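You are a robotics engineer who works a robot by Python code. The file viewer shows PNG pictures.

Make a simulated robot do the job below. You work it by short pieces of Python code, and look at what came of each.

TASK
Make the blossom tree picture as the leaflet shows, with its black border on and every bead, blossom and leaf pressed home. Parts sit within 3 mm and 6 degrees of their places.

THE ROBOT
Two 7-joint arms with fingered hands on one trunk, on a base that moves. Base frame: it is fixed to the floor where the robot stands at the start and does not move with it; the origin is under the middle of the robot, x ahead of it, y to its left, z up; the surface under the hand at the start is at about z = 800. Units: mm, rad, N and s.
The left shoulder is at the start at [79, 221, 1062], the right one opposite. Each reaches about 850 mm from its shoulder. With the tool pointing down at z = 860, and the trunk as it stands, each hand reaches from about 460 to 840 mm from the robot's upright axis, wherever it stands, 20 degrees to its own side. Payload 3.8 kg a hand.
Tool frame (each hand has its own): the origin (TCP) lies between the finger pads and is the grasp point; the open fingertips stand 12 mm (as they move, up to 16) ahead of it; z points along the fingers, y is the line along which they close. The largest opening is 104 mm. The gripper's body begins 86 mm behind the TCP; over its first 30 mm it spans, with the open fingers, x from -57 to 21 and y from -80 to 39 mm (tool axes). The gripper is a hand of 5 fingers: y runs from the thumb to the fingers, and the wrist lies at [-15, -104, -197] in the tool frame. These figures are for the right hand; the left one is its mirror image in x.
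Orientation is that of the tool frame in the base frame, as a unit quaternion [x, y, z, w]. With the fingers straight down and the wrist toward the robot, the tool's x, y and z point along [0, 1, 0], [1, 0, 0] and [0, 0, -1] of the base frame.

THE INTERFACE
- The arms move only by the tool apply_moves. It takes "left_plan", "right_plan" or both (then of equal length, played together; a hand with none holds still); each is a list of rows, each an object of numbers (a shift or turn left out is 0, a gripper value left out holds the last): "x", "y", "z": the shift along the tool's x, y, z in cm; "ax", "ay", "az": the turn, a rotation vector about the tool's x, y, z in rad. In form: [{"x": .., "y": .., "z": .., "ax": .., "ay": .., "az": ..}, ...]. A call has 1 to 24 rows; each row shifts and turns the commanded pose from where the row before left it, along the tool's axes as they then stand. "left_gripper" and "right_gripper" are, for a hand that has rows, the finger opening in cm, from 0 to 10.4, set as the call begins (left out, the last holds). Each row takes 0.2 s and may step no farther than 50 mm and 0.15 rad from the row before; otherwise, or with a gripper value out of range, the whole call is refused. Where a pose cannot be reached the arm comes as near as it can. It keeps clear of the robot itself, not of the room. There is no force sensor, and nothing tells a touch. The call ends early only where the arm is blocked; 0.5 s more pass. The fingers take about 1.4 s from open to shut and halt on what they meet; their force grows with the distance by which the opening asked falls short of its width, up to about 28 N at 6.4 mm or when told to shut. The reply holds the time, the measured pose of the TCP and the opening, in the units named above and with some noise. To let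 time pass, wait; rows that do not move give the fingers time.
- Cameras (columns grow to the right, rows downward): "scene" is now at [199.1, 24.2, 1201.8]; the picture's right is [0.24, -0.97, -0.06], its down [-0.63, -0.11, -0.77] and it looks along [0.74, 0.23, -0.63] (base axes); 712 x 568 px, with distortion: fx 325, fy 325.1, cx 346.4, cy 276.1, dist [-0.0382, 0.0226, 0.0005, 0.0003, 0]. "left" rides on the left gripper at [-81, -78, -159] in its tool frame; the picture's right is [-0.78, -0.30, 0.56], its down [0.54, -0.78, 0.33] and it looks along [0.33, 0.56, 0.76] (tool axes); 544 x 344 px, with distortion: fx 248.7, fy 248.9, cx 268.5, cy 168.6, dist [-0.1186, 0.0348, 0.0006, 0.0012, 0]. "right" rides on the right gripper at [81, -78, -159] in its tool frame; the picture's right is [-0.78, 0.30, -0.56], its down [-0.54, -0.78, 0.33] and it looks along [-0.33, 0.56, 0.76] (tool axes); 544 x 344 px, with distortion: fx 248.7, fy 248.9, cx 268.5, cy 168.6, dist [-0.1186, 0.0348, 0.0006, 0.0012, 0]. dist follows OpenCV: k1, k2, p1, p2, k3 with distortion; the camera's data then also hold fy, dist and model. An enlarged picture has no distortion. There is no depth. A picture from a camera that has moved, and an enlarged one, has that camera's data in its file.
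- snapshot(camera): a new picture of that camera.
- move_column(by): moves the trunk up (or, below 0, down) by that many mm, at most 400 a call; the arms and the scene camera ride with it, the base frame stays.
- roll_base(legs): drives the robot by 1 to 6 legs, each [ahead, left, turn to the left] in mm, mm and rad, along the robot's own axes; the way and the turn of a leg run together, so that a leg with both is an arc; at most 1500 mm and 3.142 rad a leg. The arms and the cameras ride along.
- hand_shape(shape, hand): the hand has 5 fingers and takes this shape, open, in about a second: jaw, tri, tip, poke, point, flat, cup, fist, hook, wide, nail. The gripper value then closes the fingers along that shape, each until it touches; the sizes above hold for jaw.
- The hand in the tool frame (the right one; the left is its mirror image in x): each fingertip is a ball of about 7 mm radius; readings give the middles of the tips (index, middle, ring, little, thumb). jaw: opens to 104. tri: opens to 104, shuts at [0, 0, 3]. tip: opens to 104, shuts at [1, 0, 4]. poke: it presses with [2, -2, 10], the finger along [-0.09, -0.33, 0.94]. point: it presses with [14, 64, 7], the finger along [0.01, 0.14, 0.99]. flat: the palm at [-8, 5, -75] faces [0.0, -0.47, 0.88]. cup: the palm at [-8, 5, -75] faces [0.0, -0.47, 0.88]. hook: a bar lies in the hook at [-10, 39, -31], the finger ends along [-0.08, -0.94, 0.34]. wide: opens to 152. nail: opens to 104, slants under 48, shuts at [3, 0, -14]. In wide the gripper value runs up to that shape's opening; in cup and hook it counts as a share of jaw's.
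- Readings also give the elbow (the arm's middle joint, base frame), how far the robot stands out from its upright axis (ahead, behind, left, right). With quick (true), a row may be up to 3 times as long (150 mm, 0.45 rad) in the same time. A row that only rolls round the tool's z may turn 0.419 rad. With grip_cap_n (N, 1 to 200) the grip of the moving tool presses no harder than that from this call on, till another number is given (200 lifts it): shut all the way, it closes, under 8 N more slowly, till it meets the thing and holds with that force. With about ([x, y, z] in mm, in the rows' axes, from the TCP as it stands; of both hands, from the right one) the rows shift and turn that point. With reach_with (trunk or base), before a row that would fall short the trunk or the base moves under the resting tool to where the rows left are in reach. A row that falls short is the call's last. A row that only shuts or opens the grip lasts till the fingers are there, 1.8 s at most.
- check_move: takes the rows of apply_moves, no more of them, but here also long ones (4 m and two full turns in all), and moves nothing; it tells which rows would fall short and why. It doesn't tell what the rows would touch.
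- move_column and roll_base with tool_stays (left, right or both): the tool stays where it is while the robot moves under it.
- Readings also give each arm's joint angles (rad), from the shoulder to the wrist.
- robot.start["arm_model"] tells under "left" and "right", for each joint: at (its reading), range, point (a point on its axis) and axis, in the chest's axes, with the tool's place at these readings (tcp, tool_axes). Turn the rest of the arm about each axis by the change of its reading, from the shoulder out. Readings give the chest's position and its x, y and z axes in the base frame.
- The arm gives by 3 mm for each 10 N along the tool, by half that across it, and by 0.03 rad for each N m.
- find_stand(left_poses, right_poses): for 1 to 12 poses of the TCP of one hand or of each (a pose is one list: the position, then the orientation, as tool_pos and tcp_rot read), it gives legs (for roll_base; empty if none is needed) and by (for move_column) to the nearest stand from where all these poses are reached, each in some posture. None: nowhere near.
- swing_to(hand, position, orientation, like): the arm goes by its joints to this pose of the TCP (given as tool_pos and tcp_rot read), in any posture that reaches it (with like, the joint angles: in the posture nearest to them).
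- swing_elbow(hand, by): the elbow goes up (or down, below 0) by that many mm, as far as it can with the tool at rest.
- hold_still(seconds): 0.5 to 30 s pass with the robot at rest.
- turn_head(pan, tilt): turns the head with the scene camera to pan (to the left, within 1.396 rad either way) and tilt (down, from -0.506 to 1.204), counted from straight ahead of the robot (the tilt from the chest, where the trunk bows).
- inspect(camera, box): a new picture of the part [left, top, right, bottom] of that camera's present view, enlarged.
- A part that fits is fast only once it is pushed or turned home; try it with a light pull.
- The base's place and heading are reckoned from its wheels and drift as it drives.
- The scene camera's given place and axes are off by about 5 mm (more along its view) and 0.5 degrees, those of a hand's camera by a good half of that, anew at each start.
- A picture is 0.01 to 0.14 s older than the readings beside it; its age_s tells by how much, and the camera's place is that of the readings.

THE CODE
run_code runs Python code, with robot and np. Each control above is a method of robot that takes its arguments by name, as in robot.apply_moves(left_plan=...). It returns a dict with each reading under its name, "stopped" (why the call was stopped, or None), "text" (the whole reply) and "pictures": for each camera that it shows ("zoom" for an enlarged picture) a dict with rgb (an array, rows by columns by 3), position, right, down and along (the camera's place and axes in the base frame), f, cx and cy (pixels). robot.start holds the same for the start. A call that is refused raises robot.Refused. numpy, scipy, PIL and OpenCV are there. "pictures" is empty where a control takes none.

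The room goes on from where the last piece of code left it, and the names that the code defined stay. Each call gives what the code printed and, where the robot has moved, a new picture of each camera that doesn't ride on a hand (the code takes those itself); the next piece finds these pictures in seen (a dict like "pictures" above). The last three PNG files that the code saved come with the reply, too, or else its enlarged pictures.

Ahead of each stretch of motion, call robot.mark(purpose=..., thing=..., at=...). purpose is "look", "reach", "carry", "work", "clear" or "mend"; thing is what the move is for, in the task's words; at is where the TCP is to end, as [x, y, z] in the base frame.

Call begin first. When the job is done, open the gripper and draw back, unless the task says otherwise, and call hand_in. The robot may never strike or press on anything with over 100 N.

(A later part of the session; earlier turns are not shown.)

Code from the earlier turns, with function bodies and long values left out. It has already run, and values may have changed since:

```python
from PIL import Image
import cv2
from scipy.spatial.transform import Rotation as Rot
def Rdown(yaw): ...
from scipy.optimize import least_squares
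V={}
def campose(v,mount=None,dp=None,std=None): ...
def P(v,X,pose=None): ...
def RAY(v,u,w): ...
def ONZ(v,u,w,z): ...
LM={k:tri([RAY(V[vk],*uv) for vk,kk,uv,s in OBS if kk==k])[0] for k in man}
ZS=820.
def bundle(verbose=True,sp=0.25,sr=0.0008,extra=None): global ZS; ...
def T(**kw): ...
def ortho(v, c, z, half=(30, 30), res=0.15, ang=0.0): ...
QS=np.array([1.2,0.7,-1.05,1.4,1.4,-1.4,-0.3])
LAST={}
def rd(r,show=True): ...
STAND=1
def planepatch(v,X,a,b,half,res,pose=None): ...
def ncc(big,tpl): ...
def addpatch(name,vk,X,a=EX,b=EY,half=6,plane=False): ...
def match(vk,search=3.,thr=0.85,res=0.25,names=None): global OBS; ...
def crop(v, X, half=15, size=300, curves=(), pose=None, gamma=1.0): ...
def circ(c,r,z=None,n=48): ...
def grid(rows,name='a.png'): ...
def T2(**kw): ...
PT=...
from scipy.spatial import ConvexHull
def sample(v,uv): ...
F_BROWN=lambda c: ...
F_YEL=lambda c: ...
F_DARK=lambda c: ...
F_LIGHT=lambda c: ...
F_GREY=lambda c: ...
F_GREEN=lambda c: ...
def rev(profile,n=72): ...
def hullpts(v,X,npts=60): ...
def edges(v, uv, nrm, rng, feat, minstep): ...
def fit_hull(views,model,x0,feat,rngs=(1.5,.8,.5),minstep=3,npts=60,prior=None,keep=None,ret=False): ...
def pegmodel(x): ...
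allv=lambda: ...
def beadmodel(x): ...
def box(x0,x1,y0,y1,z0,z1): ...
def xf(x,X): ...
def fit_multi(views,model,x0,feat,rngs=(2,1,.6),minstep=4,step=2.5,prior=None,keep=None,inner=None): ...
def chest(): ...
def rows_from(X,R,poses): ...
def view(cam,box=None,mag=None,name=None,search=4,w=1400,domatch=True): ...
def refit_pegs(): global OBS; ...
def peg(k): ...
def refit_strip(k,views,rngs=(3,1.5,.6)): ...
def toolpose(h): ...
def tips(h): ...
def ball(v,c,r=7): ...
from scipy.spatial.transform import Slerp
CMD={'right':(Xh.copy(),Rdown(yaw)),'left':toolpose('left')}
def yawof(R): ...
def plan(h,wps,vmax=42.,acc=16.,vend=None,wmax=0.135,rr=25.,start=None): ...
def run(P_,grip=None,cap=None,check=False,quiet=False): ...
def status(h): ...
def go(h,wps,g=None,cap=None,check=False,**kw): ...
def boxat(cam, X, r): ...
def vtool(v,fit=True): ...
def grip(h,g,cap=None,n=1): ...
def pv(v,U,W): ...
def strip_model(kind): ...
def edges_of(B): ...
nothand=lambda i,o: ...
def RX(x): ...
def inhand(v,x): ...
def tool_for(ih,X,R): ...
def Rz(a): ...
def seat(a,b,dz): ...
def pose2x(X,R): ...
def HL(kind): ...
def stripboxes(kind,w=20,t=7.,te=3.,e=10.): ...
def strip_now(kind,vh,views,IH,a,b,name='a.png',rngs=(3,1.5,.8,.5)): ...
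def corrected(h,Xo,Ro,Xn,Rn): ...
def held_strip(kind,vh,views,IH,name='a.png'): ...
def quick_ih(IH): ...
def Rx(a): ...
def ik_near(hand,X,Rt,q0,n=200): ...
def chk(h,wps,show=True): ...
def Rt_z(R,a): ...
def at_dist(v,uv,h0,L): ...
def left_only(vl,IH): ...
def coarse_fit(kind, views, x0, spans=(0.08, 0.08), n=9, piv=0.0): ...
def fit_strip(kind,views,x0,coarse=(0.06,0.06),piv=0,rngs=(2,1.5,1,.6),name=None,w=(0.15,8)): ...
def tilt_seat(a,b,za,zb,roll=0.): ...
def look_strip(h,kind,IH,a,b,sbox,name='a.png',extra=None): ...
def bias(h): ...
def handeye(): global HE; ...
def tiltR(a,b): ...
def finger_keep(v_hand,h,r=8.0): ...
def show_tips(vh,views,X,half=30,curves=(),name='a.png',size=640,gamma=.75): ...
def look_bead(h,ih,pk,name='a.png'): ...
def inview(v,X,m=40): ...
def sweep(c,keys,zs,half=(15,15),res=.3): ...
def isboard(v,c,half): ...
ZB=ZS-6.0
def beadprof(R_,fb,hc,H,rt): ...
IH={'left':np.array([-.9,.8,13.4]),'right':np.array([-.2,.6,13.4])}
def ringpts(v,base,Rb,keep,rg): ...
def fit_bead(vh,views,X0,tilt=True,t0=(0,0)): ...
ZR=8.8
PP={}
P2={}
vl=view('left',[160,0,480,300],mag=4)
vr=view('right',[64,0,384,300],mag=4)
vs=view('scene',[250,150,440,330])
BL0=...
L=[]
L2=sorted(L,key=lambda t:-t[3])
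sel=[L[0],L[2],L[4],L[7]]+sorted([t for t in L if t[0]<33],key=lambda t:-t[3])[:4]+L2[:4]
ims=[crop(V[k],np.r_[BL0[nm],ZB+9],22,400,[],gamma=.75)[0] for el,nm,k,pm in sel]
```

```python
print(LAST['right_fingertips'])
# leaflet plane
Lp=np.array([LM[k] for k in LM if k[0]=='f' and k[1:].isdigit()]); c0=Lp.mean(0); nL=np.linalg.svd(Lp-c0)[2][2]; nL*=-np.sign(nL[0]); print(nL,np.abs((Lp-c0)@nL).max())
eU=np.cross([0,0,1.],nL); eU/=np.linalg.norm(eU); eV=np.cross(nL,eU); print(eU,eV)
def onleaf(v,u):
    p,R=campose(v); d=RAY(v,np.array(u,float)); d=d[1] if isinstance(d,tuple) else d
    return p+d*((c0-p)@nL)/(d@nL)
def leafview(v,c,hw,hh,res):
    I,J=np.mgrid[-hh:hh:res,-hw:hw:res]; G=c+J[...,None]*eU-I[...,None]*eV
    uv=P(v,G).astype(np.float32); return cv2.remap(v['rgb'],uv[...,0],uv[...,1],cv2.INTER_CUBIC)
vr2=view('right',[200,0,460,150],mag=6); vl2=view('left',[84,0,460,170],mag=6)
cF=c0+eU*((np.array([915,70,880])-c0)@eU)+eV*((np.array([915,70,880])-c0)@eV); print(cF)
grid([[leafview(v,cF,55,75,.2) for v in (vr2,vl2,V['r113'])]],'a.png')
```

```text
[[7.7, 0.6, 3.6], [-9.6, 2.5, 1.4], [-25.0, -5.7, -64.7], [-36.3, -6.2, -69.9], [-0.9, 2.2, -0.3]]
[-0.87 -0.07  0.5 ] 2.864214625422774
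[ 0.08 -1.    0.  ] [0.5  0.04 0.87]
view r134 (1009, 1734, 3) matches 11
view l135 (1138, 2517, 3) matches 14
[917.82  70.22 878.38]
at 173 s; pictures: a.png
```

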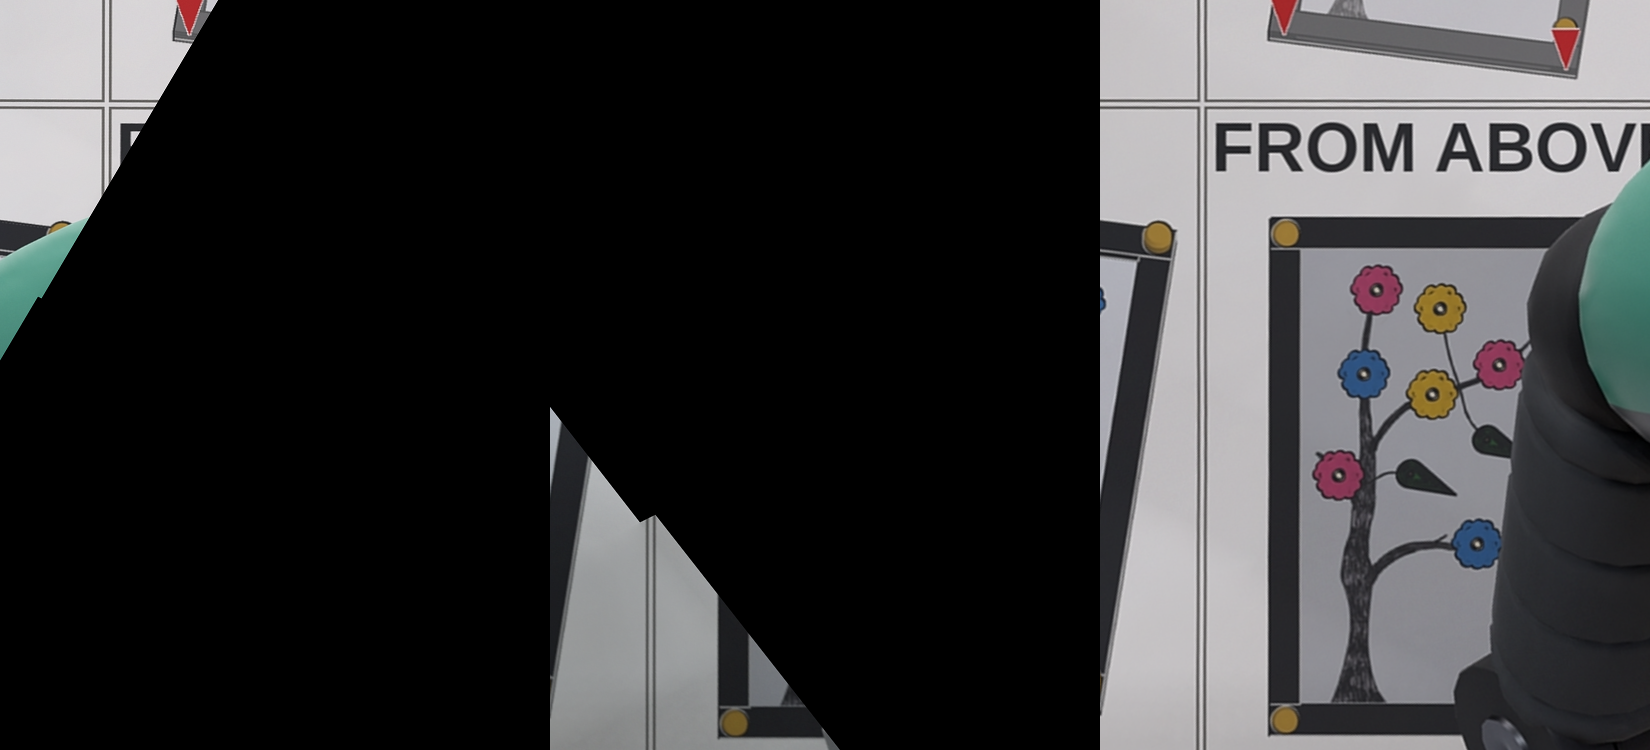

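```python
a=leafview(V['r113'],cF+eU*3-eV*0,32,35,.07); b=leafview(V['s116'],cF+eU*14-eV*15,38,56,.112)
H=max(a.shape[0],b.shape[0]); a=np.pad(a,((0,H-a.shape[0]),(0,0),(0,0))); b=np.pad(b,((0,H-b.shape[0]),(0,0),(0,0)))
Image.fromarray(np.hstack([a,b])).save('a.png')
ins=leafview(V['s116'],cF-eU*272+eV*45,48,14,.07); Image.fromarray(ins).save('b.png')
```

```text
at 173 s; pictures: a.png, b.png
```

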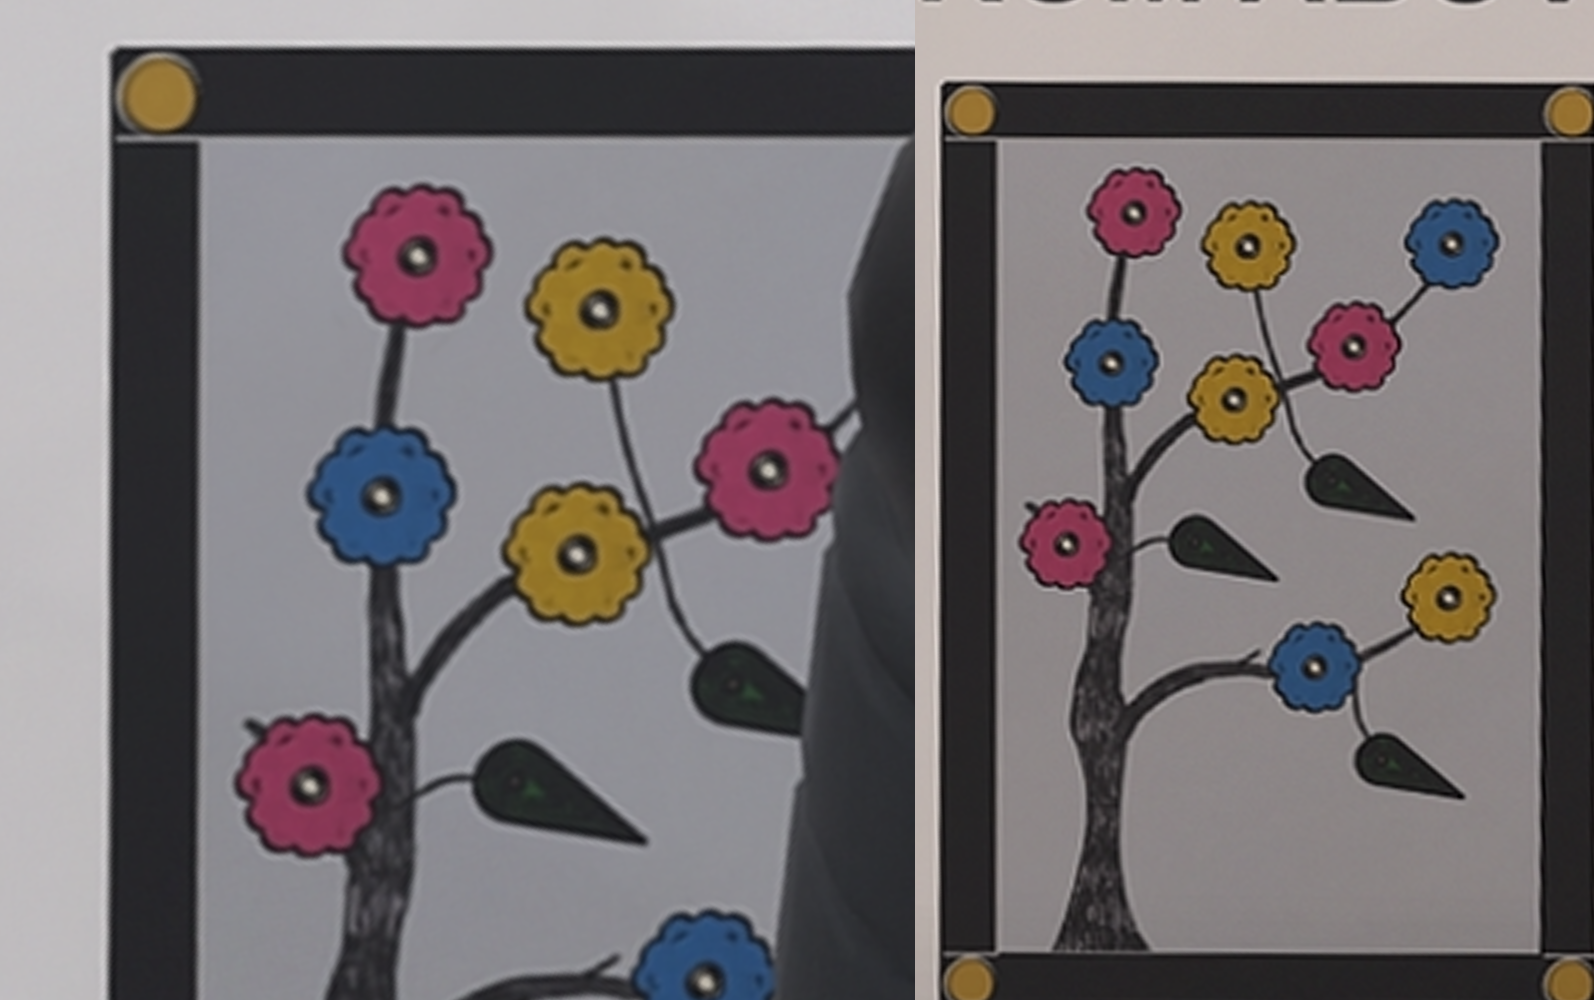

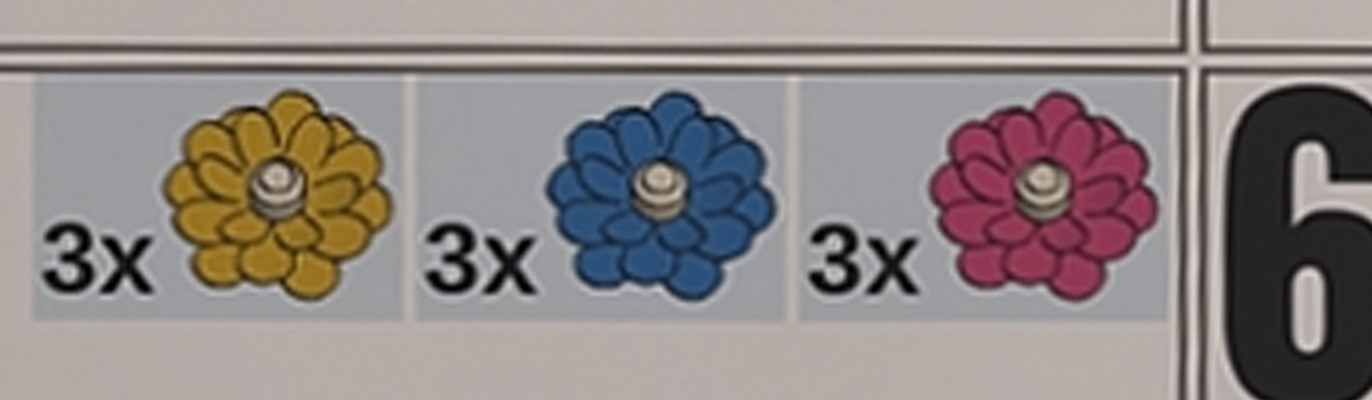

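```python
F_PINK=lambda c:(c[...,0]+0.6*c[...,2]-1.6*c[...,1])/(c.sum(-1)/3+15)*100
F_BLUE=lambda c:(c[...,2]-c[...,0])/(c.sum(-1)/3+15)*100
F_WHITE=lambda c:c.min(-1)/(c.max(-1)+10)*100
FEAT={'P':F_PINK,'B':F_BLUE,'Y':F_YEL}; THR={'P':35,'B':35,'Y':68}
SH=np.array([16.2,7.5,.25,3.9, 15.7,11.5,.45,3.9, 12.3,14.5,.7,3.0, 4.0,13.,15.5])
TT=np.linspace(0,2*np.pi,24,endpoint=False)
def petals(sh):
    C=[];A=[];B=[]
    for l in range(3):
        rt,zt,ph,b=sh[4*l:4*l+4]; a=6. if l<2 else 5.5
        for k in range(6):
            t=np.radians(60*k+(30 if l==1 else 0)); e=np.array([np.cos(t),np.sin(t),0]); d=e*np.cos(ph)+[0,0,np.sin(ph)]
            C.append(e*rt+[0,0,zt]-a*d); A.append(a*d); B.append(b*np.array([-e[1],e[0],0]))
    return np.array(C),np.array(A),np.array(B)
def pearl(sh):
    r,h0,h1=sh[12:15]
    return rev([(r,7.)]+[(max(.01,r*np.cos(a)),h0+(h1-h0)*np.sin(a)) for a in np.linspace(0,np.pi/2,5)],24)
def blR(x): return tiltR(x[3],x[4])@Rz(x[5])
def inside_petals(p,X,C,A,B,grow=1.):
    # p camera, X points (local frame) -> (n,18) bool
    N=np.cross(A,B); D=X-p; t=((C-p)*N).sum(1)[None]/(D@N.T); H=p+t[...,None]*D[:,None,:]-C[None]
    return ((H*A).sum(2)/(A*A).sum(1))**2+((H*B).sum(2)/(B*B).sum(1))**2<grow**2
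def bl_data(v,x,sh,col,rg,keep=None,fixed_bg=None):
    R=blR(x); pose=campose(v); p=R.T@(pose[0]-x[:3]); C,A,B=petals(sh); pm=v['f']/((x[:3]-pose[0])@pose[1][:,2])
    I,K=np.mgrid[0:18,0:24]; I=I.ravel(); t=TT[K.ravel()]; m=np.cos(t)>-0.1; I,t=I[m],t[m]
    X=C[I]+A[I]*np.cos(t)[:,None]+B[I]*np.sin(t)[:,None]; T=-A[I]*np.sin(t)[:,None]+B[I]*np.cos(t)[:,None]
    W=X@R.T+x[:3]; uv=P(v,W,pose); tn=P(v,W+.02*T@R.T,pose)-uv; tn/=np.linalg.norm(tn,axis=1)[:,None]; n=np.c_[tn[:,1],-tn[:,0]]
    n*=np.sign((n*(uv-P(v,C[I]@R.T+x[:3],pose))).sum(1))[:,None]
    n3=(n[:,:1]*pose[1][:,0]+n[:,1:]*pose[1][:,1])@R
    ok=np.ones(len(X),bool)
    for s in (0.15,.8,1.4): ok&=~inside_petals(p,X+n3*s,C,A,B).any(1)
    ok&=inside_petals(p,X-n3*1.2,C,A,B).any(1)
    PL=pearl(sh); PW=PL@R.T+x[:3]; hh=ConvexHull(P(v,PW,pose)); ok&=(uv@hh.equations[:,:2].T+hh.equations[:,2]).max(1)>1.5*pm
    if keep is not None: ok&=keep(v,W,n)
    I,t,uv,n=I[ok],t[ok],uv[ok],n[ok]
    if len(I): e,ok=edges(v,uv,n,max(rg*pm,1.5),FEAT[col],2.5*min(1,4/pm))
    else: e,ok=uv,np.zeros(0,bool)
    i,j,f,n2=hullpts(v,PW,40); Xp=PL[i]*(1-f[:,None])+PL[j]*f[:,None]; Wp=Xp@R.T+x[:3]
    e2,ok2=edges(v,P(v,Wp,pose),n2,max(rg*pm,1.5),F_WHITE,2.5*min(1,4/pm)); ok2&=Xp[:,2]>11.
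    if keep is not None: ok2&=keep(v,Wp,n2)
    return v,pose,pm,I[ok],t[ok],n[ok],e[ok],i[ok2],j[ok2],f[ok2,None],n2[ok2],e2[ok2]
def bl_res(D,x,sh):
    R=blR(x); C,A,B=petals(sh); PL=pearl(sh); r=[]
    for v,pose,pm,I,t,n,e,i,j,f,n2,e2 in D:
        w=min(1,pm/4)
        X=C[I]+A[I]*np.cos(t)[:,None]+B[I]*np.sin(t)[:,None]; r.append(w*.7*((P(v,X@R.T+x[:3],pose)-e)*n).sum(1)/pm)
        r.append(w*((P(v,(PL[i]*(1-f)+PL[j]*f)@R.T+x[:3],pose)-e2)*n2).sum(1)/pm)
    return np.concatenate(r)
def bl_spin(views,x,sh,col,keep=None):
    C,A,B=petals(sh); sc_=[]; ang=np.radians(np.arange(0,60,3)); G=[]
    for v in views:
        im,_,g=crop(v,x[:3]+[0,0,10],19,56); m=(FEAT[col](im.astype(float))>THR[col]).ravel(); g=g.reshape(-1,3)
        k=np.ones(len(g),bool) if keep is None else keep(v,g+(campose(v)[0]-g)*-.05)
        G.append((campose(v)[0],g[k],m[k]))
    for a in ang:
        xx=x.copy(); xx[5]=a; R=blR(xx)
        sc_.append(np.mean([(inside_petals(R.T@(p-x[:3]),(g-x[:3])@R,C,A,B).any(1)==m).mean() for p,g,m in G]))
    return ang[np.argmax(sc_)],max(sc_),min(sc_)
def bl_curves(x,sh=None):
    sh=SH if sh is None else sh; C,A,B=petals(sh); R=blR(x); t=np.linspace(-1.2,1.2,13)[:,None]
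    cv=[((C[i]+A[i]*np.cos(t)+B[i]*np.sin(t))@R.T+x[:3],[(255,0,0),(0,255,0),(0,0,0)][i//6]) for i in range(18)]
    return cv+[(circ([0,0,sh[13]],sh[12])@R.T+x[:3],(255,0,0))]
BV={}
for nm,c in BL0.items():
    X=np.r_[c,ZB+9]; BV[nm]=[]
    for k,v in V.items():
        if 'dp' in v and inview(v,X,70) and k not in('r113','s116','r134','l135') and v['stand']==STAND:
            im=crop(v,X,19,40)[0].astype(float); m=FEAT[nm[0]](im)>THR[nm[0]]; p,R=campose(v); d=X-p; el=-d[2]/np.linalg.norm(d); pm=v['f']/(d@R[:,2])
            if m.mean()>0.50*el-0.0 and (im.sum(2)>10).all(): BV[nm].append((float(round(pm,1)),k,int(np.degrees(np.arcsin(el))),float(round(m.mean()/el,2))))
    BV[nm].sort(reverse=True); print(nm,len(BV[nm]),BV[nm][:14])
```

```text
Y1 0 []
Y2 0 []
Y3 0 []
B1 0 []
B2 1 [(2.5, 'r016', 28, 1.93)]
B3 6 [(3.0, 's075', 31, 0.93), (3.0, 's073', 31, 0.97), (1.5, 'r002', 28, 0.51), (1.3, 'r020', 14, 0.53), (1.3, 'r018', 13, 0.54), (1.3, 'r016', 13, 0.57)]
P1 20 [(6.0, 'l117', 56, 0.52), (5.1, 'l078', 77, 0.5), (3.7, 'l090', 53, 0.54), (3.6, 'l1', 52, 0.53), (3.1, 'r050', 41, 0.53), (2.8, 'r046', 47, 0.52), (2.8, 'r045', 47, 0.52), (2.5, 'r054', 47, 0.53), (2.5, 'r052', 47, 0.52), (2.5, 'r028', 29, 0.56), (2.5, 'r026', 29, 0.56), (2.5, 'r024', 29, 0.56), (2.4, 'r040', 29, 0.56), (2.4, 'r038', 29, 0.56)]
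P2 22 [(4.4, 'l078', 58, 0.51), (3.6, 's091', 37, 0.53), (3.6, 'r1', 61, 0.5), (3.4, 'l1', 47, 0.52), (2.8, 'r050', 39, 0.52), (2.8, 'r049', 39, 0.53), (2.6, 'r046', 46, 0.52), (2.6, 'r045', 46, 0.51), (2.4, 'r054', 46, 0.51), (2.4, 'r052', 46, 0.51), (2.3, 'r036', 28, 0.51), (2.3, 'r034', 28, 0.51), (2.3, 'r032', 28, 0.51), (2.3, 'r030', 28, 0.51)]
P3 18 [(4.9, 'l090', 73, 0.51), (3.8, 's042', 36, 0.52), (3.3, 'l1', 54, 0.51), (2.5, 'r050', 30, 0.52), (2.3, 'r046', 36, 0.53), (2.1, 'r054', 36, 0.54), (2.1, 'r052', 36, 0.55), (1.9, 'r040', 22, 0.53), (1.9, 'r038', 22, 0.53), (1.9, 'r036', 22, 0.53), (1.9, 'r034', 22, 0.53), (1.9, 'r032', 22, 0.53), (1.9, 'r030', 22, 0.53), (1.9, 'r028', 22, 0.53)]
at 173 s; pictures: none, as the robot has not moved
```

```python
THR['Y']=62
def pick_views(nm,c,maxn=7):
    X=np.r_[c[:2],ZB+9]; L=[]
    for k,v in V.items():
        if 'dp' in v and inview(v,X,70) and k not in('r113','s116','r134','l135') and v['stand']==STAND:
            im=crop(v,X,19,40)[0].astype(float); m=FEAT[nm[0]](im)>THR[nm[0]]; p,R=campose(v); d=X-p; el=-d[2]/np.linalg.norm(d); pm=v['f']/(d@R[:,2])
            wh=(F_WHITE(im[12:24,16:24])>70).mean()
            if 0.44*el<m.mean()<0.62*el and (im.sum(2)>10).all() and wh>.3 and pm>1.9: L.append((float(round(pm,1)),k,d/np.linalg.norm(d)))
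    L.sort(key=lambda t:-t[0]); out=[]
    for t in L:
        if all(t[2]@o[2]<0.99 for o in out): out.append(t)
    return [t[1] for t in out[:maxn]]
BX={}
for nm,c in BL0.items():
    BV[nm]=pick_views(nm,c); x=np.r_[c,ZB,0,0,0]; vs_=[V[k] for k in BV[nm]]
    # centre on the pearl first
    xy,e,n=fit_hull(vs_,lambda y:pearl(SH)+[y[0],y[1],ZB],c,F_WHITE,rngs=(3.5,2,1),keep=lambda v,X,n:X[:,2]>ZB+11,npts=40); x[:2]=xy
    x[5],a,b=bl_spin(vs_,x,SH,nm[0]); BX[nm]=x; print(nm,BV[nm],xy,round(e,2),np.degrees(x[5]).round(),round(a,3),round(b,3))
names=list(BX)
for rg in (1.8,1.2,.8,.6):
    D={nm:[bl_data(V[k],BX[nm],SH,nm[0],rg) for k in BV[nm]] for nm in names}
    def unpack(y): return y[:15],{nm:np.r_[y[15+3*i:17+3*i],ZB,0,0,y[17+3*i]] for i,nm in enumerate(names)}
    y0=np.r_[SH,np.concatenate([BX[nm][[0,1,5]] for nm in names])]
    def res(y):
        sh,xs=unpack(y); return np.concatenate([bl_res(D[nm],xs[nm],sh) for nm in names]+[(sh-SH)*.3])
    s=least_squares(res,y0,loss='cauchy',f_scale=rg*.25,max_nfev=12); SH,BX=unpack(s.x); print(rg,np.median(np.abs(s.fun)).round(3),len(s.fun),SH)
for nm in names: print(nm,BX[nm][:2],np.degrees(BX[nm][5]).round(1))
ims=[crop(V[BV[nm][0]],BX[nm][:3]+[0,0,9],20,320,bl_curves(BX[nm]),gamma=.75)[0] for nm in names]+[crop(V[BV[nm][-1]],BX[nm][:3]+[0,0,9],20,320,bl_curves(BX[nm]),gamma=.75)[0] for nm in names[:6]]
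grid([ims[:5],ims[5:10],ims[10:]],'a.png')
```

```text
Y1 ['r002', 'r020'] [554.96 -28.56] 0.1 27.0 0.936 0.875
Traceback (most recent call last):
  File "code114", line 17, in <module>
    xy,e,n=fit_hull(vs_,lambda y:pearl(SH)+[y[0],y[1],ZB],c,F_WHITE,rngs=(3.5,2,1),keep=lambda v,X,n:X[:,2]>ZB+11,npts=40); x[:2]=xy
           ~~~~~~~~^^^^^^^^^^^^^^^^^^^^^^^^^^^^^^^^^^^^^^^^^^^^^^^^^^^^^^^^^^^^^^^^^^^^^^^^^^^^^^^^^^^^^^^^^^^^^^^^^^^^^^^
  File "code21", line 49, in fit_hull
    s=least_squares(res,x,loss='cauchy',f_scale=max(0.1,rg*0.2)); x=s.x
  File "code21", line 48, in res
    return np.concatenate(r)
           ~~~~~~~~~~~~~~^^^
ValueError: need at least one array to concatenate
at 173 s; pictures: none, as the robot has not moved
```

```python
vsA=view('scene',[280,170,600,345]); vsB=view('scene',[80,170,420,370]); bundle(False)
for nm in ('Y1','Y2','Y3','B1','B2'):
    v=vsA if nm!='Y3' else vsB
    im=crop(v,np.r_[BL0[nm],ZB+9],19,40)[0].astype(float); f=FEAT[nm[0]](im); p,R=campose(v); d=np.r_[BL0[nm],ZB]-p; el=-d[2]/np.linalg.norm(d)
    print(nm,np.percentile(f,[10,30,50,65,75,90]).round(),el,(f>THR[nm[0]]).mean()/el,np.percentile(F_WHITE(im[12:24,16:24]),[10,50,70,90]).round())
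```

```text
view s136 (1077, 1946, 3) matches 28
view s137 (1227, 2070, 3) matches 28
Y1 [26. 29. 34. 60. 81. 93.] 0.7111518175863428 0.4860073354984244 [20. 45. 71. 82.]
Y2 [28. 30. 32. 42. 76. 89.] 0.605276569395004 0.4791198183829676 [19. 42. 62. 82.]
Y3 [25. 30. 34. 50. 77. 93.] 0.6407748158467491 0.4769616290180399 [22. 51. 71. 82.]
B1 [-37. -35. -30.  -4.  73.  87.] 0.6494582876134316 0.4619234302212261 [32. 68. 82. 84.]
B2 [-39. -37. -33. -22.  31.  84.] 0.5331471392703342 0.45953543019157395 [30. 66. 82. 85.]
at 178 s; pictures: 1496_zoom.png, 1497_zoom.png, 1498_zoom.png
```

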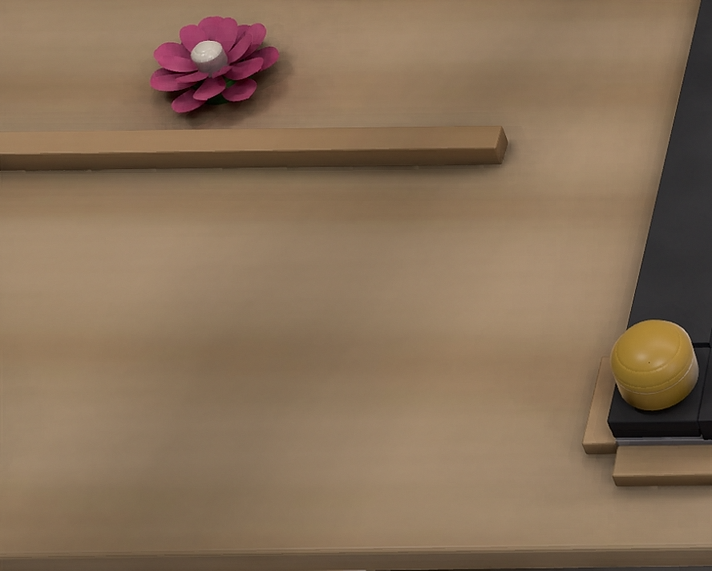

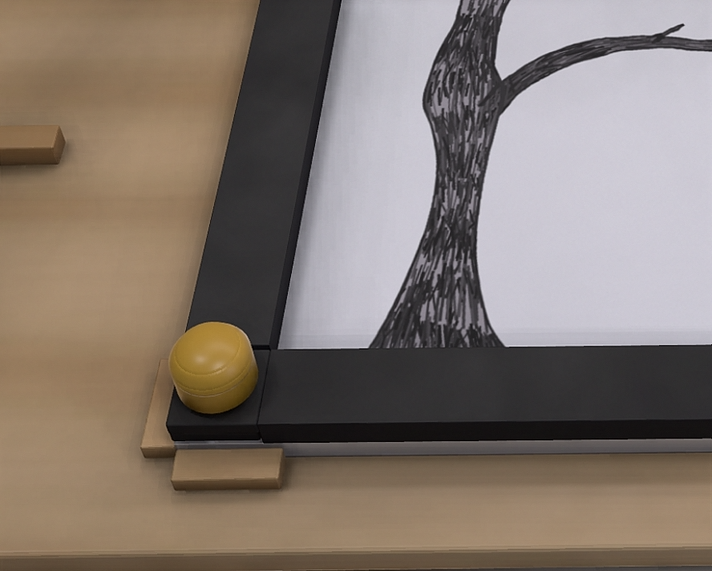

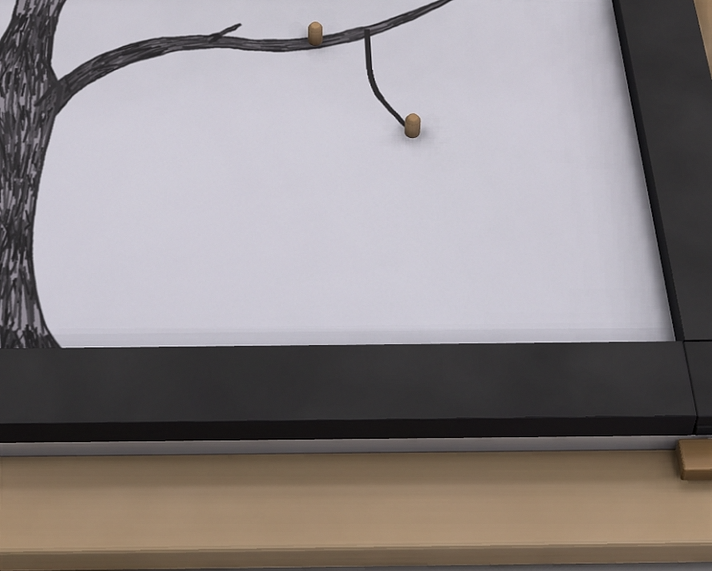

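```python
THR['Y']=56; THR['B']=25
BL0={nm:tuple(PT[nm][:2]+[1.6,.4]) for nm in BL0}
def pick_views(nm,c,maxn=6):
    X=np.r_[c[:2],ZB+9]; L=[]
    for k,v in V.items():
        if 'dp' in v and inview(v,X,70) and k not in('r113','s116','r134','l135') and v['stand']==STAND:
            im=crop(v,X,19,40)[0].astype(float); m=FEAT[nm[0]](im)>THR[nm[0]]; p,R=campose(v); d=X-p; el=-d[2]/np.linalg.norm(d); pm=v['f']/(d@R[:,2])
            wh=(F_WHITE(im[11:24,16:24])>65).mean()
            if 0.44*el<m.mean()<0.62*el and (im.sum(2)>10).all() and wh>.15 and pm>1.9: L.append((float(round(pm,1)),k,d/np.linalg.norm(d)))
    L.sort(key=lambda t:-t[0]); out=[]
    for t in L:
        if all(t[2]@o[2]<0.99 for o in out): out.append(t)
    return [t[1] for t in out[:maxn]]
BX={}
for nm,c in BL0.items():
    BV[nm]=pick_views(nm,c); x=np.r_[c,ZB,0,0,0]; vs_=[V[k] for k in BV[nm]]
    xy,e,n=fit_hull(vs_,lambda y:pearl(SH)+[y[0],y[1],ZB],c,F_WHITE,rngs=(3.5,2,1),keep=lambda v,X,n:X[:,2]>ZB+11,npts=40); x[:2]=xy
    x[5],a,b=bl_spin(vs_,x,SH,nm[0]); BX[nm]=x; print(nm,BV[nm],xy,round(e,2),np.degrees(x[5]).round(),round(a,3),round(b,3))
names=list(BX)
for rg in (1.8,1.2,.8,.6):
    D={nm:[bl_data(V[k],BX[nm],SH,nm[0],rg) for k in BV[nm]] for nm in names}
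    def unpack(y): return y[:15],{nm:np.r_[y[15+3*i:17+3*i],ZB,0,0,y[17+3*i]] for i,nm in enumerate(names)}
    y0=np.r_[SH,np.concatenate([BX[nm][[0,1,5]] for nm in names])]
    def res(y):
        sh,xs=unpack(y); return np.concatenate([bl_res(D[nm],xs[nm],sh) for nm in names]+[(sh-SH)*.3])
    s=least_squares(res,y0,loss='cauchy',f_scale=rg*.25,max_nfev=10); SH,BX=unpack(s.x); print(rg,np.median(np.abs(s.fun)).round(3),len(s.fun),SH)
for nm in names: print(nm,BX[nm][:2],np.degrees(BX[nm][5]).round(1))
ims=[crop(V[BV[nm][0]],BX[nm][:3]+[0,0,9],20,320,bl_curves(BX[nm]),gamma=.75)[0] for nm in names]+[crop(V[BV[nm][-1]],BX[nm][:3]+[0,0,9],20,320,bl_curves(BX[nm]),gamma=.75)[0] for nm in names[:6]]
grid([ims[:5],ims[5:10],ims[10:]],'a.png')
```

```text
Y1 ['r002', 'r016'] [554.84 -28.6 ] 0.07 27.0 0.93 0.874
Traceback (most recent call last):
  File "code116", line 17, in <module>
    xy,e,n=fit_hull(vs_,lambda y:pearl(SH)+[y[0],y[1],ZB],c,F_WHITE,rngs=(3.5,2,1),keep=lambda v,X,n:X[:,2]>ZB+11,npts=40); x[:2]=xy
           ~~~~~~~~^^^^^^^^^^^^^^^^^^^^^^^^^^^^^^^^^^^^^^^^^^^^^^^^^^^^^^^^^^^^^^^^^^^^^^^^^^^^^^^^^^^^^^^^^^^^^^^^^^^^^^^
  File "code21", line 49, in fit_hull
    s=least_squares(res,x,loss='cauchy',f_scale=max(0.1,rg*0.2)); x=s.x
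  File "code21", line 48, in res
    return np.concatenate(r)
           ~~~~~~~~~~~~~~^^^
ValueError: need at least one array to concatenate
at 178 s; pictures: none, as the robot has not moved
```

```python
def pick_views(nm,c,maxn=6):
    X=np.r_[c[:2],ZB+9]; L=[]
    for k,v in V.items():
        if 'dp' in v and inview(v,X,70) and k not in('r113','s116','r134','l135') and v['stand']==STAND:
            im=crop(v,X,19,40)[0].astype(float); m=FEAT[nm[0]](im)>THR[nm[0]]; p,R=campose(v); d=X-p; el=-d[2]/np.linalg.norm(d); pm=v['f']/(d@R[:,2])
            wh=(F_WHITE(im[11:24,16:24])>60).mean()
            if 0.42*el<m.mean()<0.64*el and (im.sum(2)<5).mean()<.02 and wh>.15 and pm>1.9: L.append((float(round(pm,1)),k,d/np.linalg.norm(d)))
    L.sort(key=lambda t:-t[0]); out=[]
    for t in L:
        if all(t[2]@o[2]<0.99 for o in out): out.append(t)
    return [t[1] for t in out[:maxn]]
for nm,c in BL0.items(): BV[nm]=pick_views(nm,c); print(nm,BV[nm])
BX={}
for nm,c in BL0.items():
    x=np.r_[c,ZB,0,0,0]; vs_=[V[k] for k in BV[nm]]
    xy,e,n=fit_hull(vs_,lambda y:pearl(SH)+[y[0],y[1],ZB],c,F_WHITE,rngs=(3.5,2,1),keep=lambda v,X,n:X[:,2]>ZB+11,npts=40); x[:2]=xy
    x[5],a,b=bl_spin(vs_,x,SH,nm[0]); BX[nm]=x; print(nm,xy,round(e,2),np.degrees(x[5]).round(),round(a,3),round(b,3))
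names=list(BX)
for rg in (1.8,1.2,.8,.6):
    D={nm:[bl_data(V[k],BX[nm],SH,nm[0],rg) for k in BV[nm]] for nm in names}
    def unpack(y): return y[:15],{nm:np.r_[y[15+3*i:17+3*i],ZB,0,0,y[17+3*i]] for i,nm in enumerate(names)}
    y0=np.r_[SH,np.concatenate([BX[nm][[0,1,5]] for nm in names])]
    def res(y):
        sh,xs=unpack(y); return np.concatenate([bl_res(D[nm],xs[nm],sh) for nm in names]+[(sh-SH)*.3])
    s=least_squares(res,y0,loss='cauchy',f_scale=rg*.25,max_nfev=10); SH,BX=unpack(s.x); print(rg,np.median(np.abs(s.fun)).round(3),len(s.fun),SH)
for nm in names: print(nm,BX[nm][:2],np.degrees(BX[nm][5]).round(1))
ims=[crop(V[BV[nm][0]],BX[nm][:3]+[0,0,9],20,320,bl_curves(BX[nm]),gamma=.75)[0] for nm in names]+[crop(V[BV[nm][-1]],BX[nm][:3]+[0,0,9],20,320,bl_curves(BX[nm]),gamma=.75)[0] for nm in names[:6]]
grid([ims[:5],ims[5:10],ims[10:]],'a.png')
```

```text
Y1 ['s1', 'r002', 'r016']
Y2 ['s1', 'r020']
Y3 ['l090', 's1', 'l1', 'r045', 'r022']
B1 ['s1', 'r018', 'r1']
B2 ['s1', 'l105']
B3 ['l117', 's1', 'r1', 'l078']
P1 ['l117', 'l078', 'r1', 's079', 'l1', 'r050']
P2 ['l117', 'l078', 'r1', 's091', 'l1', 'r049']
P3 ['l117', 's1', 'l1', 'r050', 'r024']
Y1 [554.83 -28.56] 0.1 27.0 0.909 0.856
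Y2 [ 650.41 -108.78] 0.1 27.0 0.885 0.823
Y3 [501.97 543.98] 0.34 24.0 0.904 0.851
B1 [588.01 -99.51] 0.19 48.0 0.9 0.835
B2 [785.38 -75.87] 0.1 24.0 0.902 0.831
B3 [790.6  385.68] 0.13 39.0 0.802 0.745
P1 [574.62 450.35] 0.11 51.0 0.914 0.869
P2 [638.53 446.67] 0.11 18.0 0.907 0.847
P3 [578.5  550.07] 0.15 15.0 0.911 0.85
1.8 0.15 4040 [16.53  6.51  0.14  4.62 15.94 10.71  0.23  4.63 12.01 13.62  0.55  3.29  4.04 12.65 15.17]
1.2 0.139 3755 [16.56  6.37  0.1   4.71 15.95 10.71  0.2   4.61 12.09 13.51  0.36  3.54  4.05 12.6  15.17]
0.8 0.127 3555 [16.54  6.34  0.09  4.72 15.94 10.71  0.19  4.61 12.08 13.54  0.38  3.51  4.03 12.66 15.16]
0.6 0.112 3243 [16.52  6.34  0.09  4.75 15.93 10.7   0.18  4.59 12.07 13.55  0.41  3.53  4.03 12.66 15.19]
Y1 [554.79 -28.4 ] 27.0
Y2 [ 650.35 -108.53] 26.9
Y3 [502.07 544.39] 25.2
B1 [588.05 -99.43] 49.2
B2 [785.84 -76.  ] 24.2
B3 [790.98 385.95] 38.2
P1 [574.68 450.46] 49.9
P2 [638.61 446.76] 17.4
P3 [578.65 550.31] 16.9
at 178 s; pictures: a.png
```

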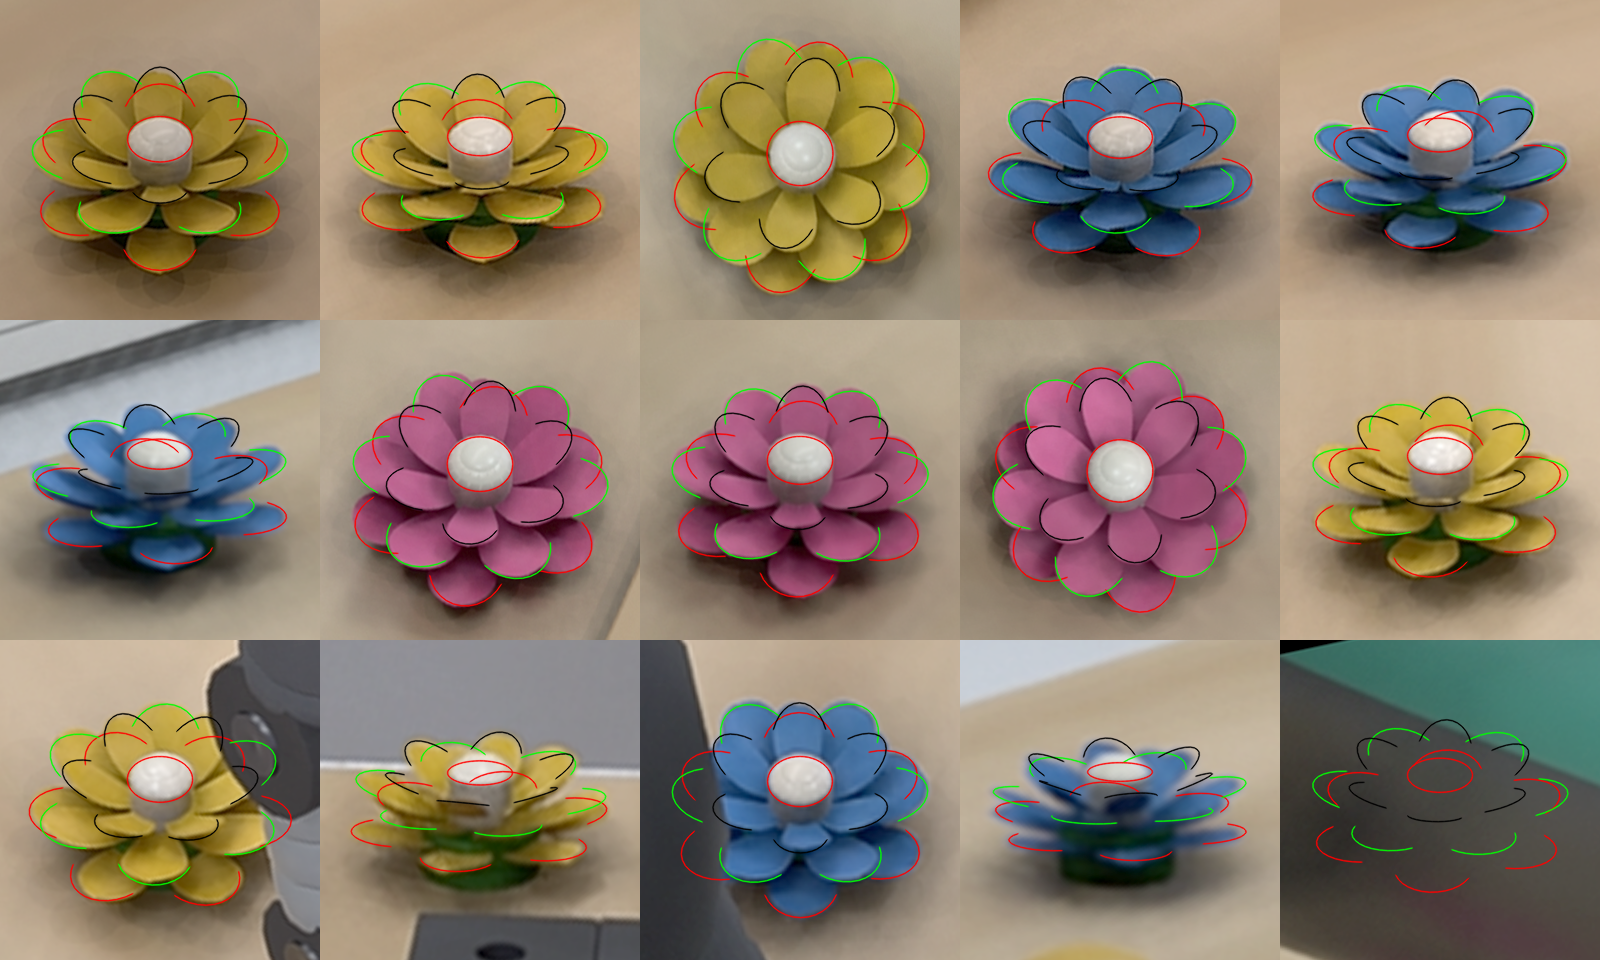

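```python
LF0={'L1':(635,2,0.),'L2':(540,-130,75.),'L3':(452,472,19.)}
def leafpts(s):
    r,L,H=s[:3]; a=np.arccos(r/L); t=np.linspace(a,2*np.pi-a,28)
    o=np.vstack([np.c_[r*np.cos(t),r*np.sin(t)],[[L,0]]])
    return np.vstack([np.c_[o,np.zeros(len(o))],np.c_[o,np.full(len(o),H)]])
LS=np.array([10.,36.5,9.]); LV={}; LX={}
for nm,(x,y,a) in LF0.items():
    c=np.r_[x+10*np.cos(np.radians(a)),y+10*np.sin(np.radians(a)),ZB+4]; L=[]
    for k,v in V.items():
        if 'dp' in v and inview(v,c,110) and k not in('r134','l135','s116') and v['stand']==STAND:
            im=crop(v,c,30,40)[0].astype(float); m=(F_GREEN(im)>22)&(im[...,1]>1.25*im[...,2]); p,R=campose(v); d=c-p; pm=v['f']/(d@R[:,2])
            dark=((im.mean(2)<70)&~m).mean()
            if .12<m.mean()<.24 and dark<.04 and pm>1.9 and k!='r113': L.append((float(round(pm,1)),k,d/np.linalg.norm(d)))
    L.sort(key=lambda t:-t[0]); out=[]
    for t in L:
        if all(t[2]@o[2]<0.99 for o in out): out.append(t)
    LV[nm]=[t[1] for t in out[:6]]; print(nm,LV[nm])
    x0=np.r_[x,y,np.radians(a),LS]
    xx,e,n=fit_hull([V[k] for k in LV[nm]],lambda q:leafpts(q[3:])@Rz(q[2]).T+[q[0],q[1],ZB],x0,F_GREEN,rngs=(5,3,2,1,.6),minstep=2,npts=90,prior=lambda q:(q[3:]-LS)*.2)
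    LX[nm]=xx; print(xx,np.degrees(xx[2]),e,n)
def lf_curves(X,R,s):
    p=leafpts(s)@R.T+X; n=len(p)//2; return [np.vstack([p[n:],p[n:n+1]]),(np.vstack([p[:n],p[:1]]),(255,255,0)),circ([0,0,s[2]],2.8)@R.T+X]
ims=[[crop(V[k],np.r_[LX[nm][:2],ZB+4]+Rz(LX[nm][2])@[12,0,0],28,400,lf_curves(np.r_[LX[nm][:2],ZB],Rz(LX[nm][2]),LX[nm][3:]),gamma=.7)[0] for k in LV[nm][:4]] for nm in LX]
grid(ims,'a.png')
o=ortho(V['s137'],(620,470),ZB+7,(130,200),.4); 
for x in range(450,820,50): cv2.line(o,(0,int((820-x)/.4)),(12,int((820-x)/.4)),(255,0,0)); cv2.putText(o,str(x),(14,int((820-x)/.4)+4),0,.45,(255,0,0))
for y in range(350,600,50): cv2.line(o,(int((600-y)/.4),0),(int((600-y)/.4),12),(255,0,0)); cv2.putText(o,str(y),(int((600-y)/.4)-10,26),0,.45,(255,0,0))
Image.fromarray(o).save('b.png')
```

```text
L1 ['r004', 'r016', 'l069']
code118:3: RuntimeWarning: invalid value encountered in arccos
  r,L,H=s[:3]; a=np.arccos(r/L); t=np.linspace(a,2*np.pi-a,28)
[639.19   6.79  -0.08   8.47  32.99   8.62] -4.60631853342629 0.15558434902620116 [90, 89, 81]
L2 ['s019', 'r016']
[ 540.87 -127.55    1.25    8.86   32.23    7.8 ] 71.8880741924679 0.036077167862570064 [50, 88]
L3 ['l090', 's1', 'l1', 'r052', 'r022']
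[455.33 472.92   0.42   8.99  32.61   8.24] 24.068941585958033 0.07941737381291816 [83, 89, 44, 89, 89]
at 178 s; pictures: a.png, b.png
```

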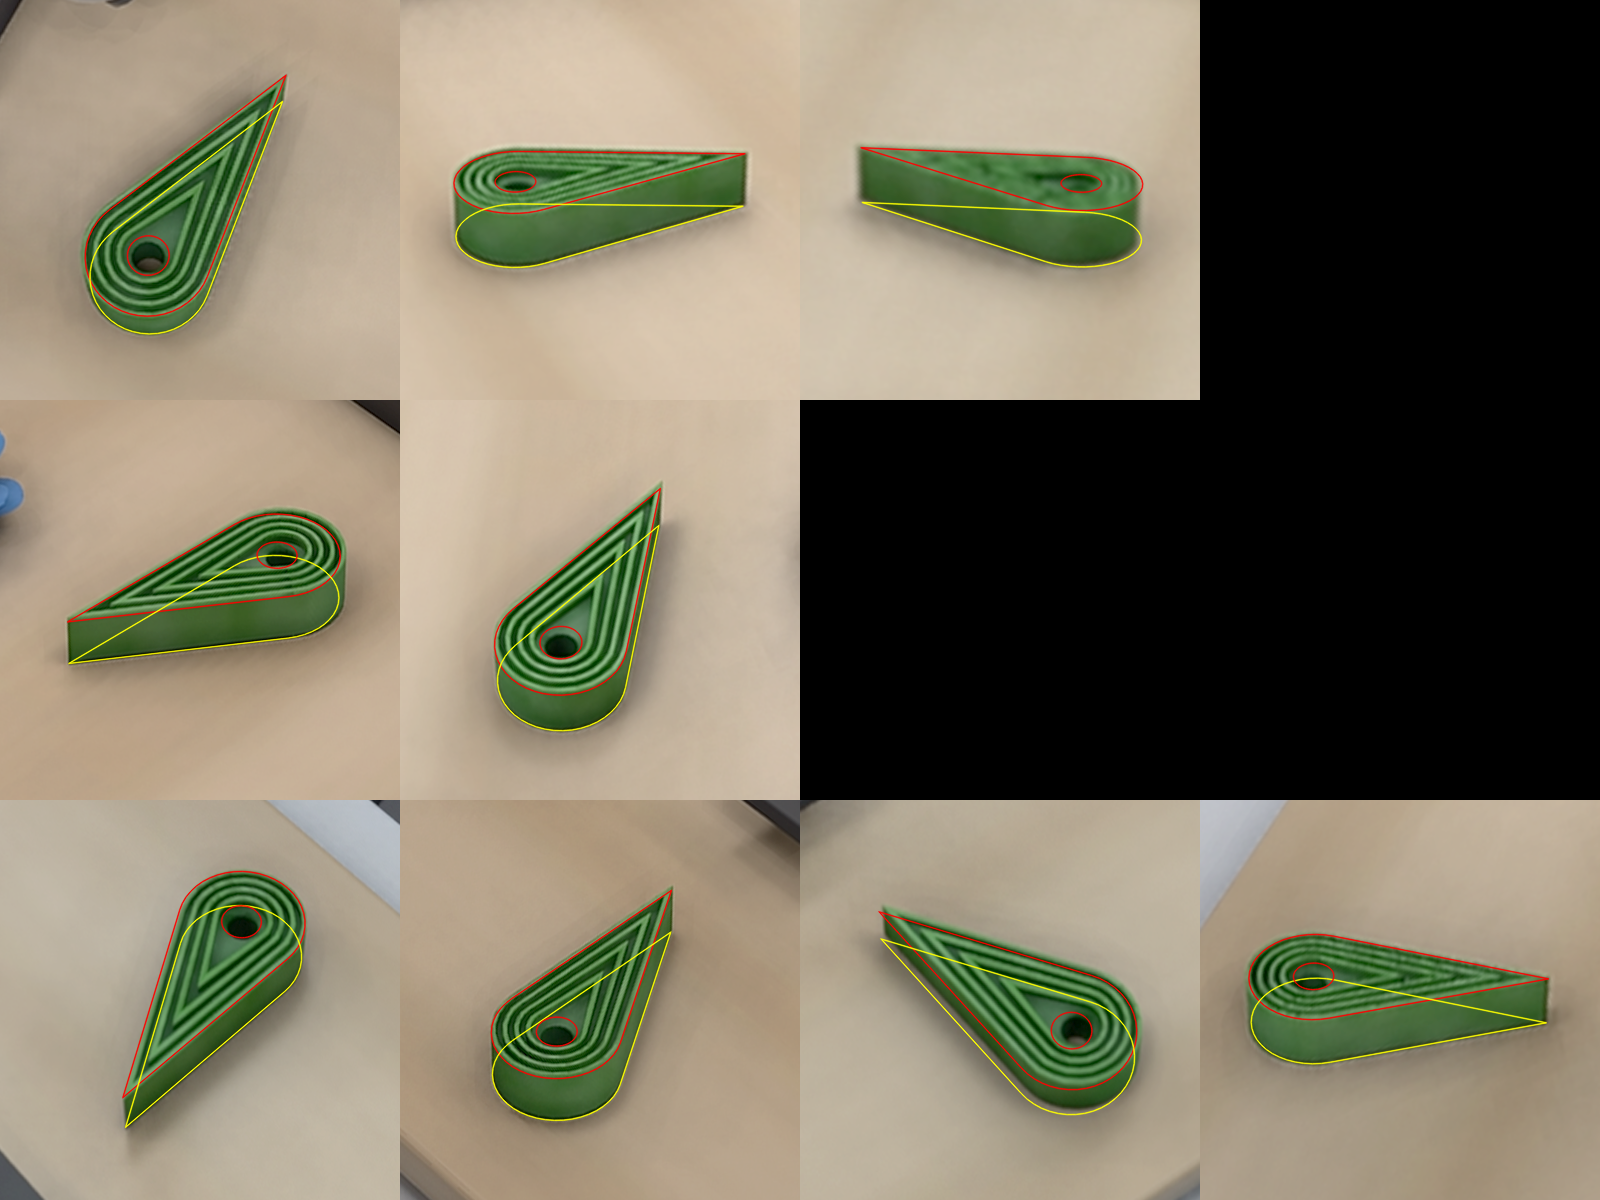

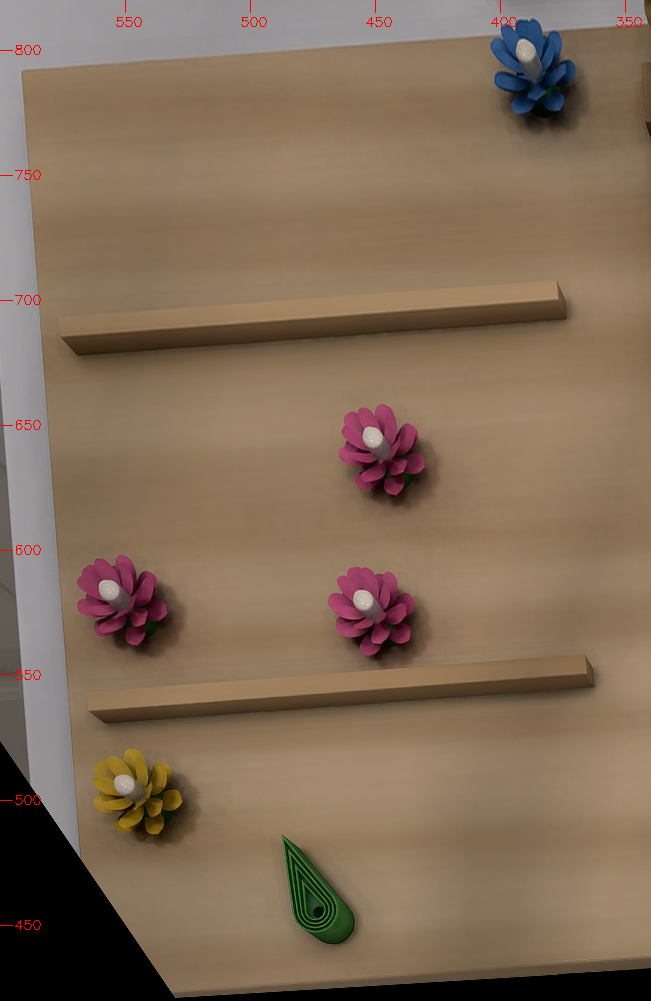

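```python
print(QS)
LS=np.array([8.8,32.6,8.3])
def fspheres(w):
    yf=w/2+6.6; yt=-(w/2+7.8); S=[]
    for s in np.arange(0,30,4.):
        S+=[np.array([sx,yf,3.9])+s*np.array([0,.55,-.83]) for sx in(-8.3,8.3)]+[np.array([0,yt,2.8])+s*np.array([0,-.45,-.89])]
    return np.array(S)
def boxd(Q,a,b,hw,z1):
    a=np.array(a[:2],float);b=np.array(b[:2],float);u=(b-a)/np.linalg.norm(b-a);d=Q[:,:2]-(a+b)/2
    e=np.c_[np.abs(d@u)-np.linalg.norm(b-a)/2,np.abs(d@[-u[1],u[0]])-hw,Q[:,2]-z1]; return np.linalg.norm(np.maximum(e,0),axis=1)+np.minimum(e.max(1),0)
def cyld(Q,c,r,z1):
    e=np.c_[np.linalg.norm(Q[:,:2]-np.array(c)[:2],axis=1)-r,Q[:,2]-z1]; return np.linalg.norm(np.maximum(e,0),axis=1)+np.minimum(e.max(1),0)
def leafd(Q,c,a,z0):
    return np.min([cyld(Q,np.array(c[:2])+t*LS[1]*np.array([np.cos(a),np.sin(a)]),LS[0]*(1-t),z0+8.3) for t in np.linspace(0,1,12)],0)
def clear(X,yaw,w,bl,lv,R=None):
    Q=fspheres(w)@(Rdown(yaw) if R is None else R).T+X
    d=[boxd(Q,(540.7,565),(554.5,366),3.5,ZB+7),boxd(Q,(689.5,576),(704.5,377),3.5,ZB+7)]
    for p,q in(('TL','TR'),('TR','BR'),('BR','BL'),('BL','TL')): d+= [boxd(Q,peg(p),peg(q),11,ZS+7.5),cyld(Q,peg(p),9,ZS+23)]
    d+=[cyld(Q,c,16.5,c[2]+13) for c in bl]+[leafd(Q,*l) for l in lv]
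    return np.min(d)-7.5
print('leaf',[ (k,np.linalg.norm(peg('TL')-peg(k)).round(1)) for k in('TR','BL')])
```

```text
[ 1.2   0.7  -1.05  1.4   1.4  -1.4  -0.3 ]
leaf [('TR', np.float64(215.6)), ('BL', np.float64(313.2))]
at 178 s; pictures: none, as the robot has not moved
```

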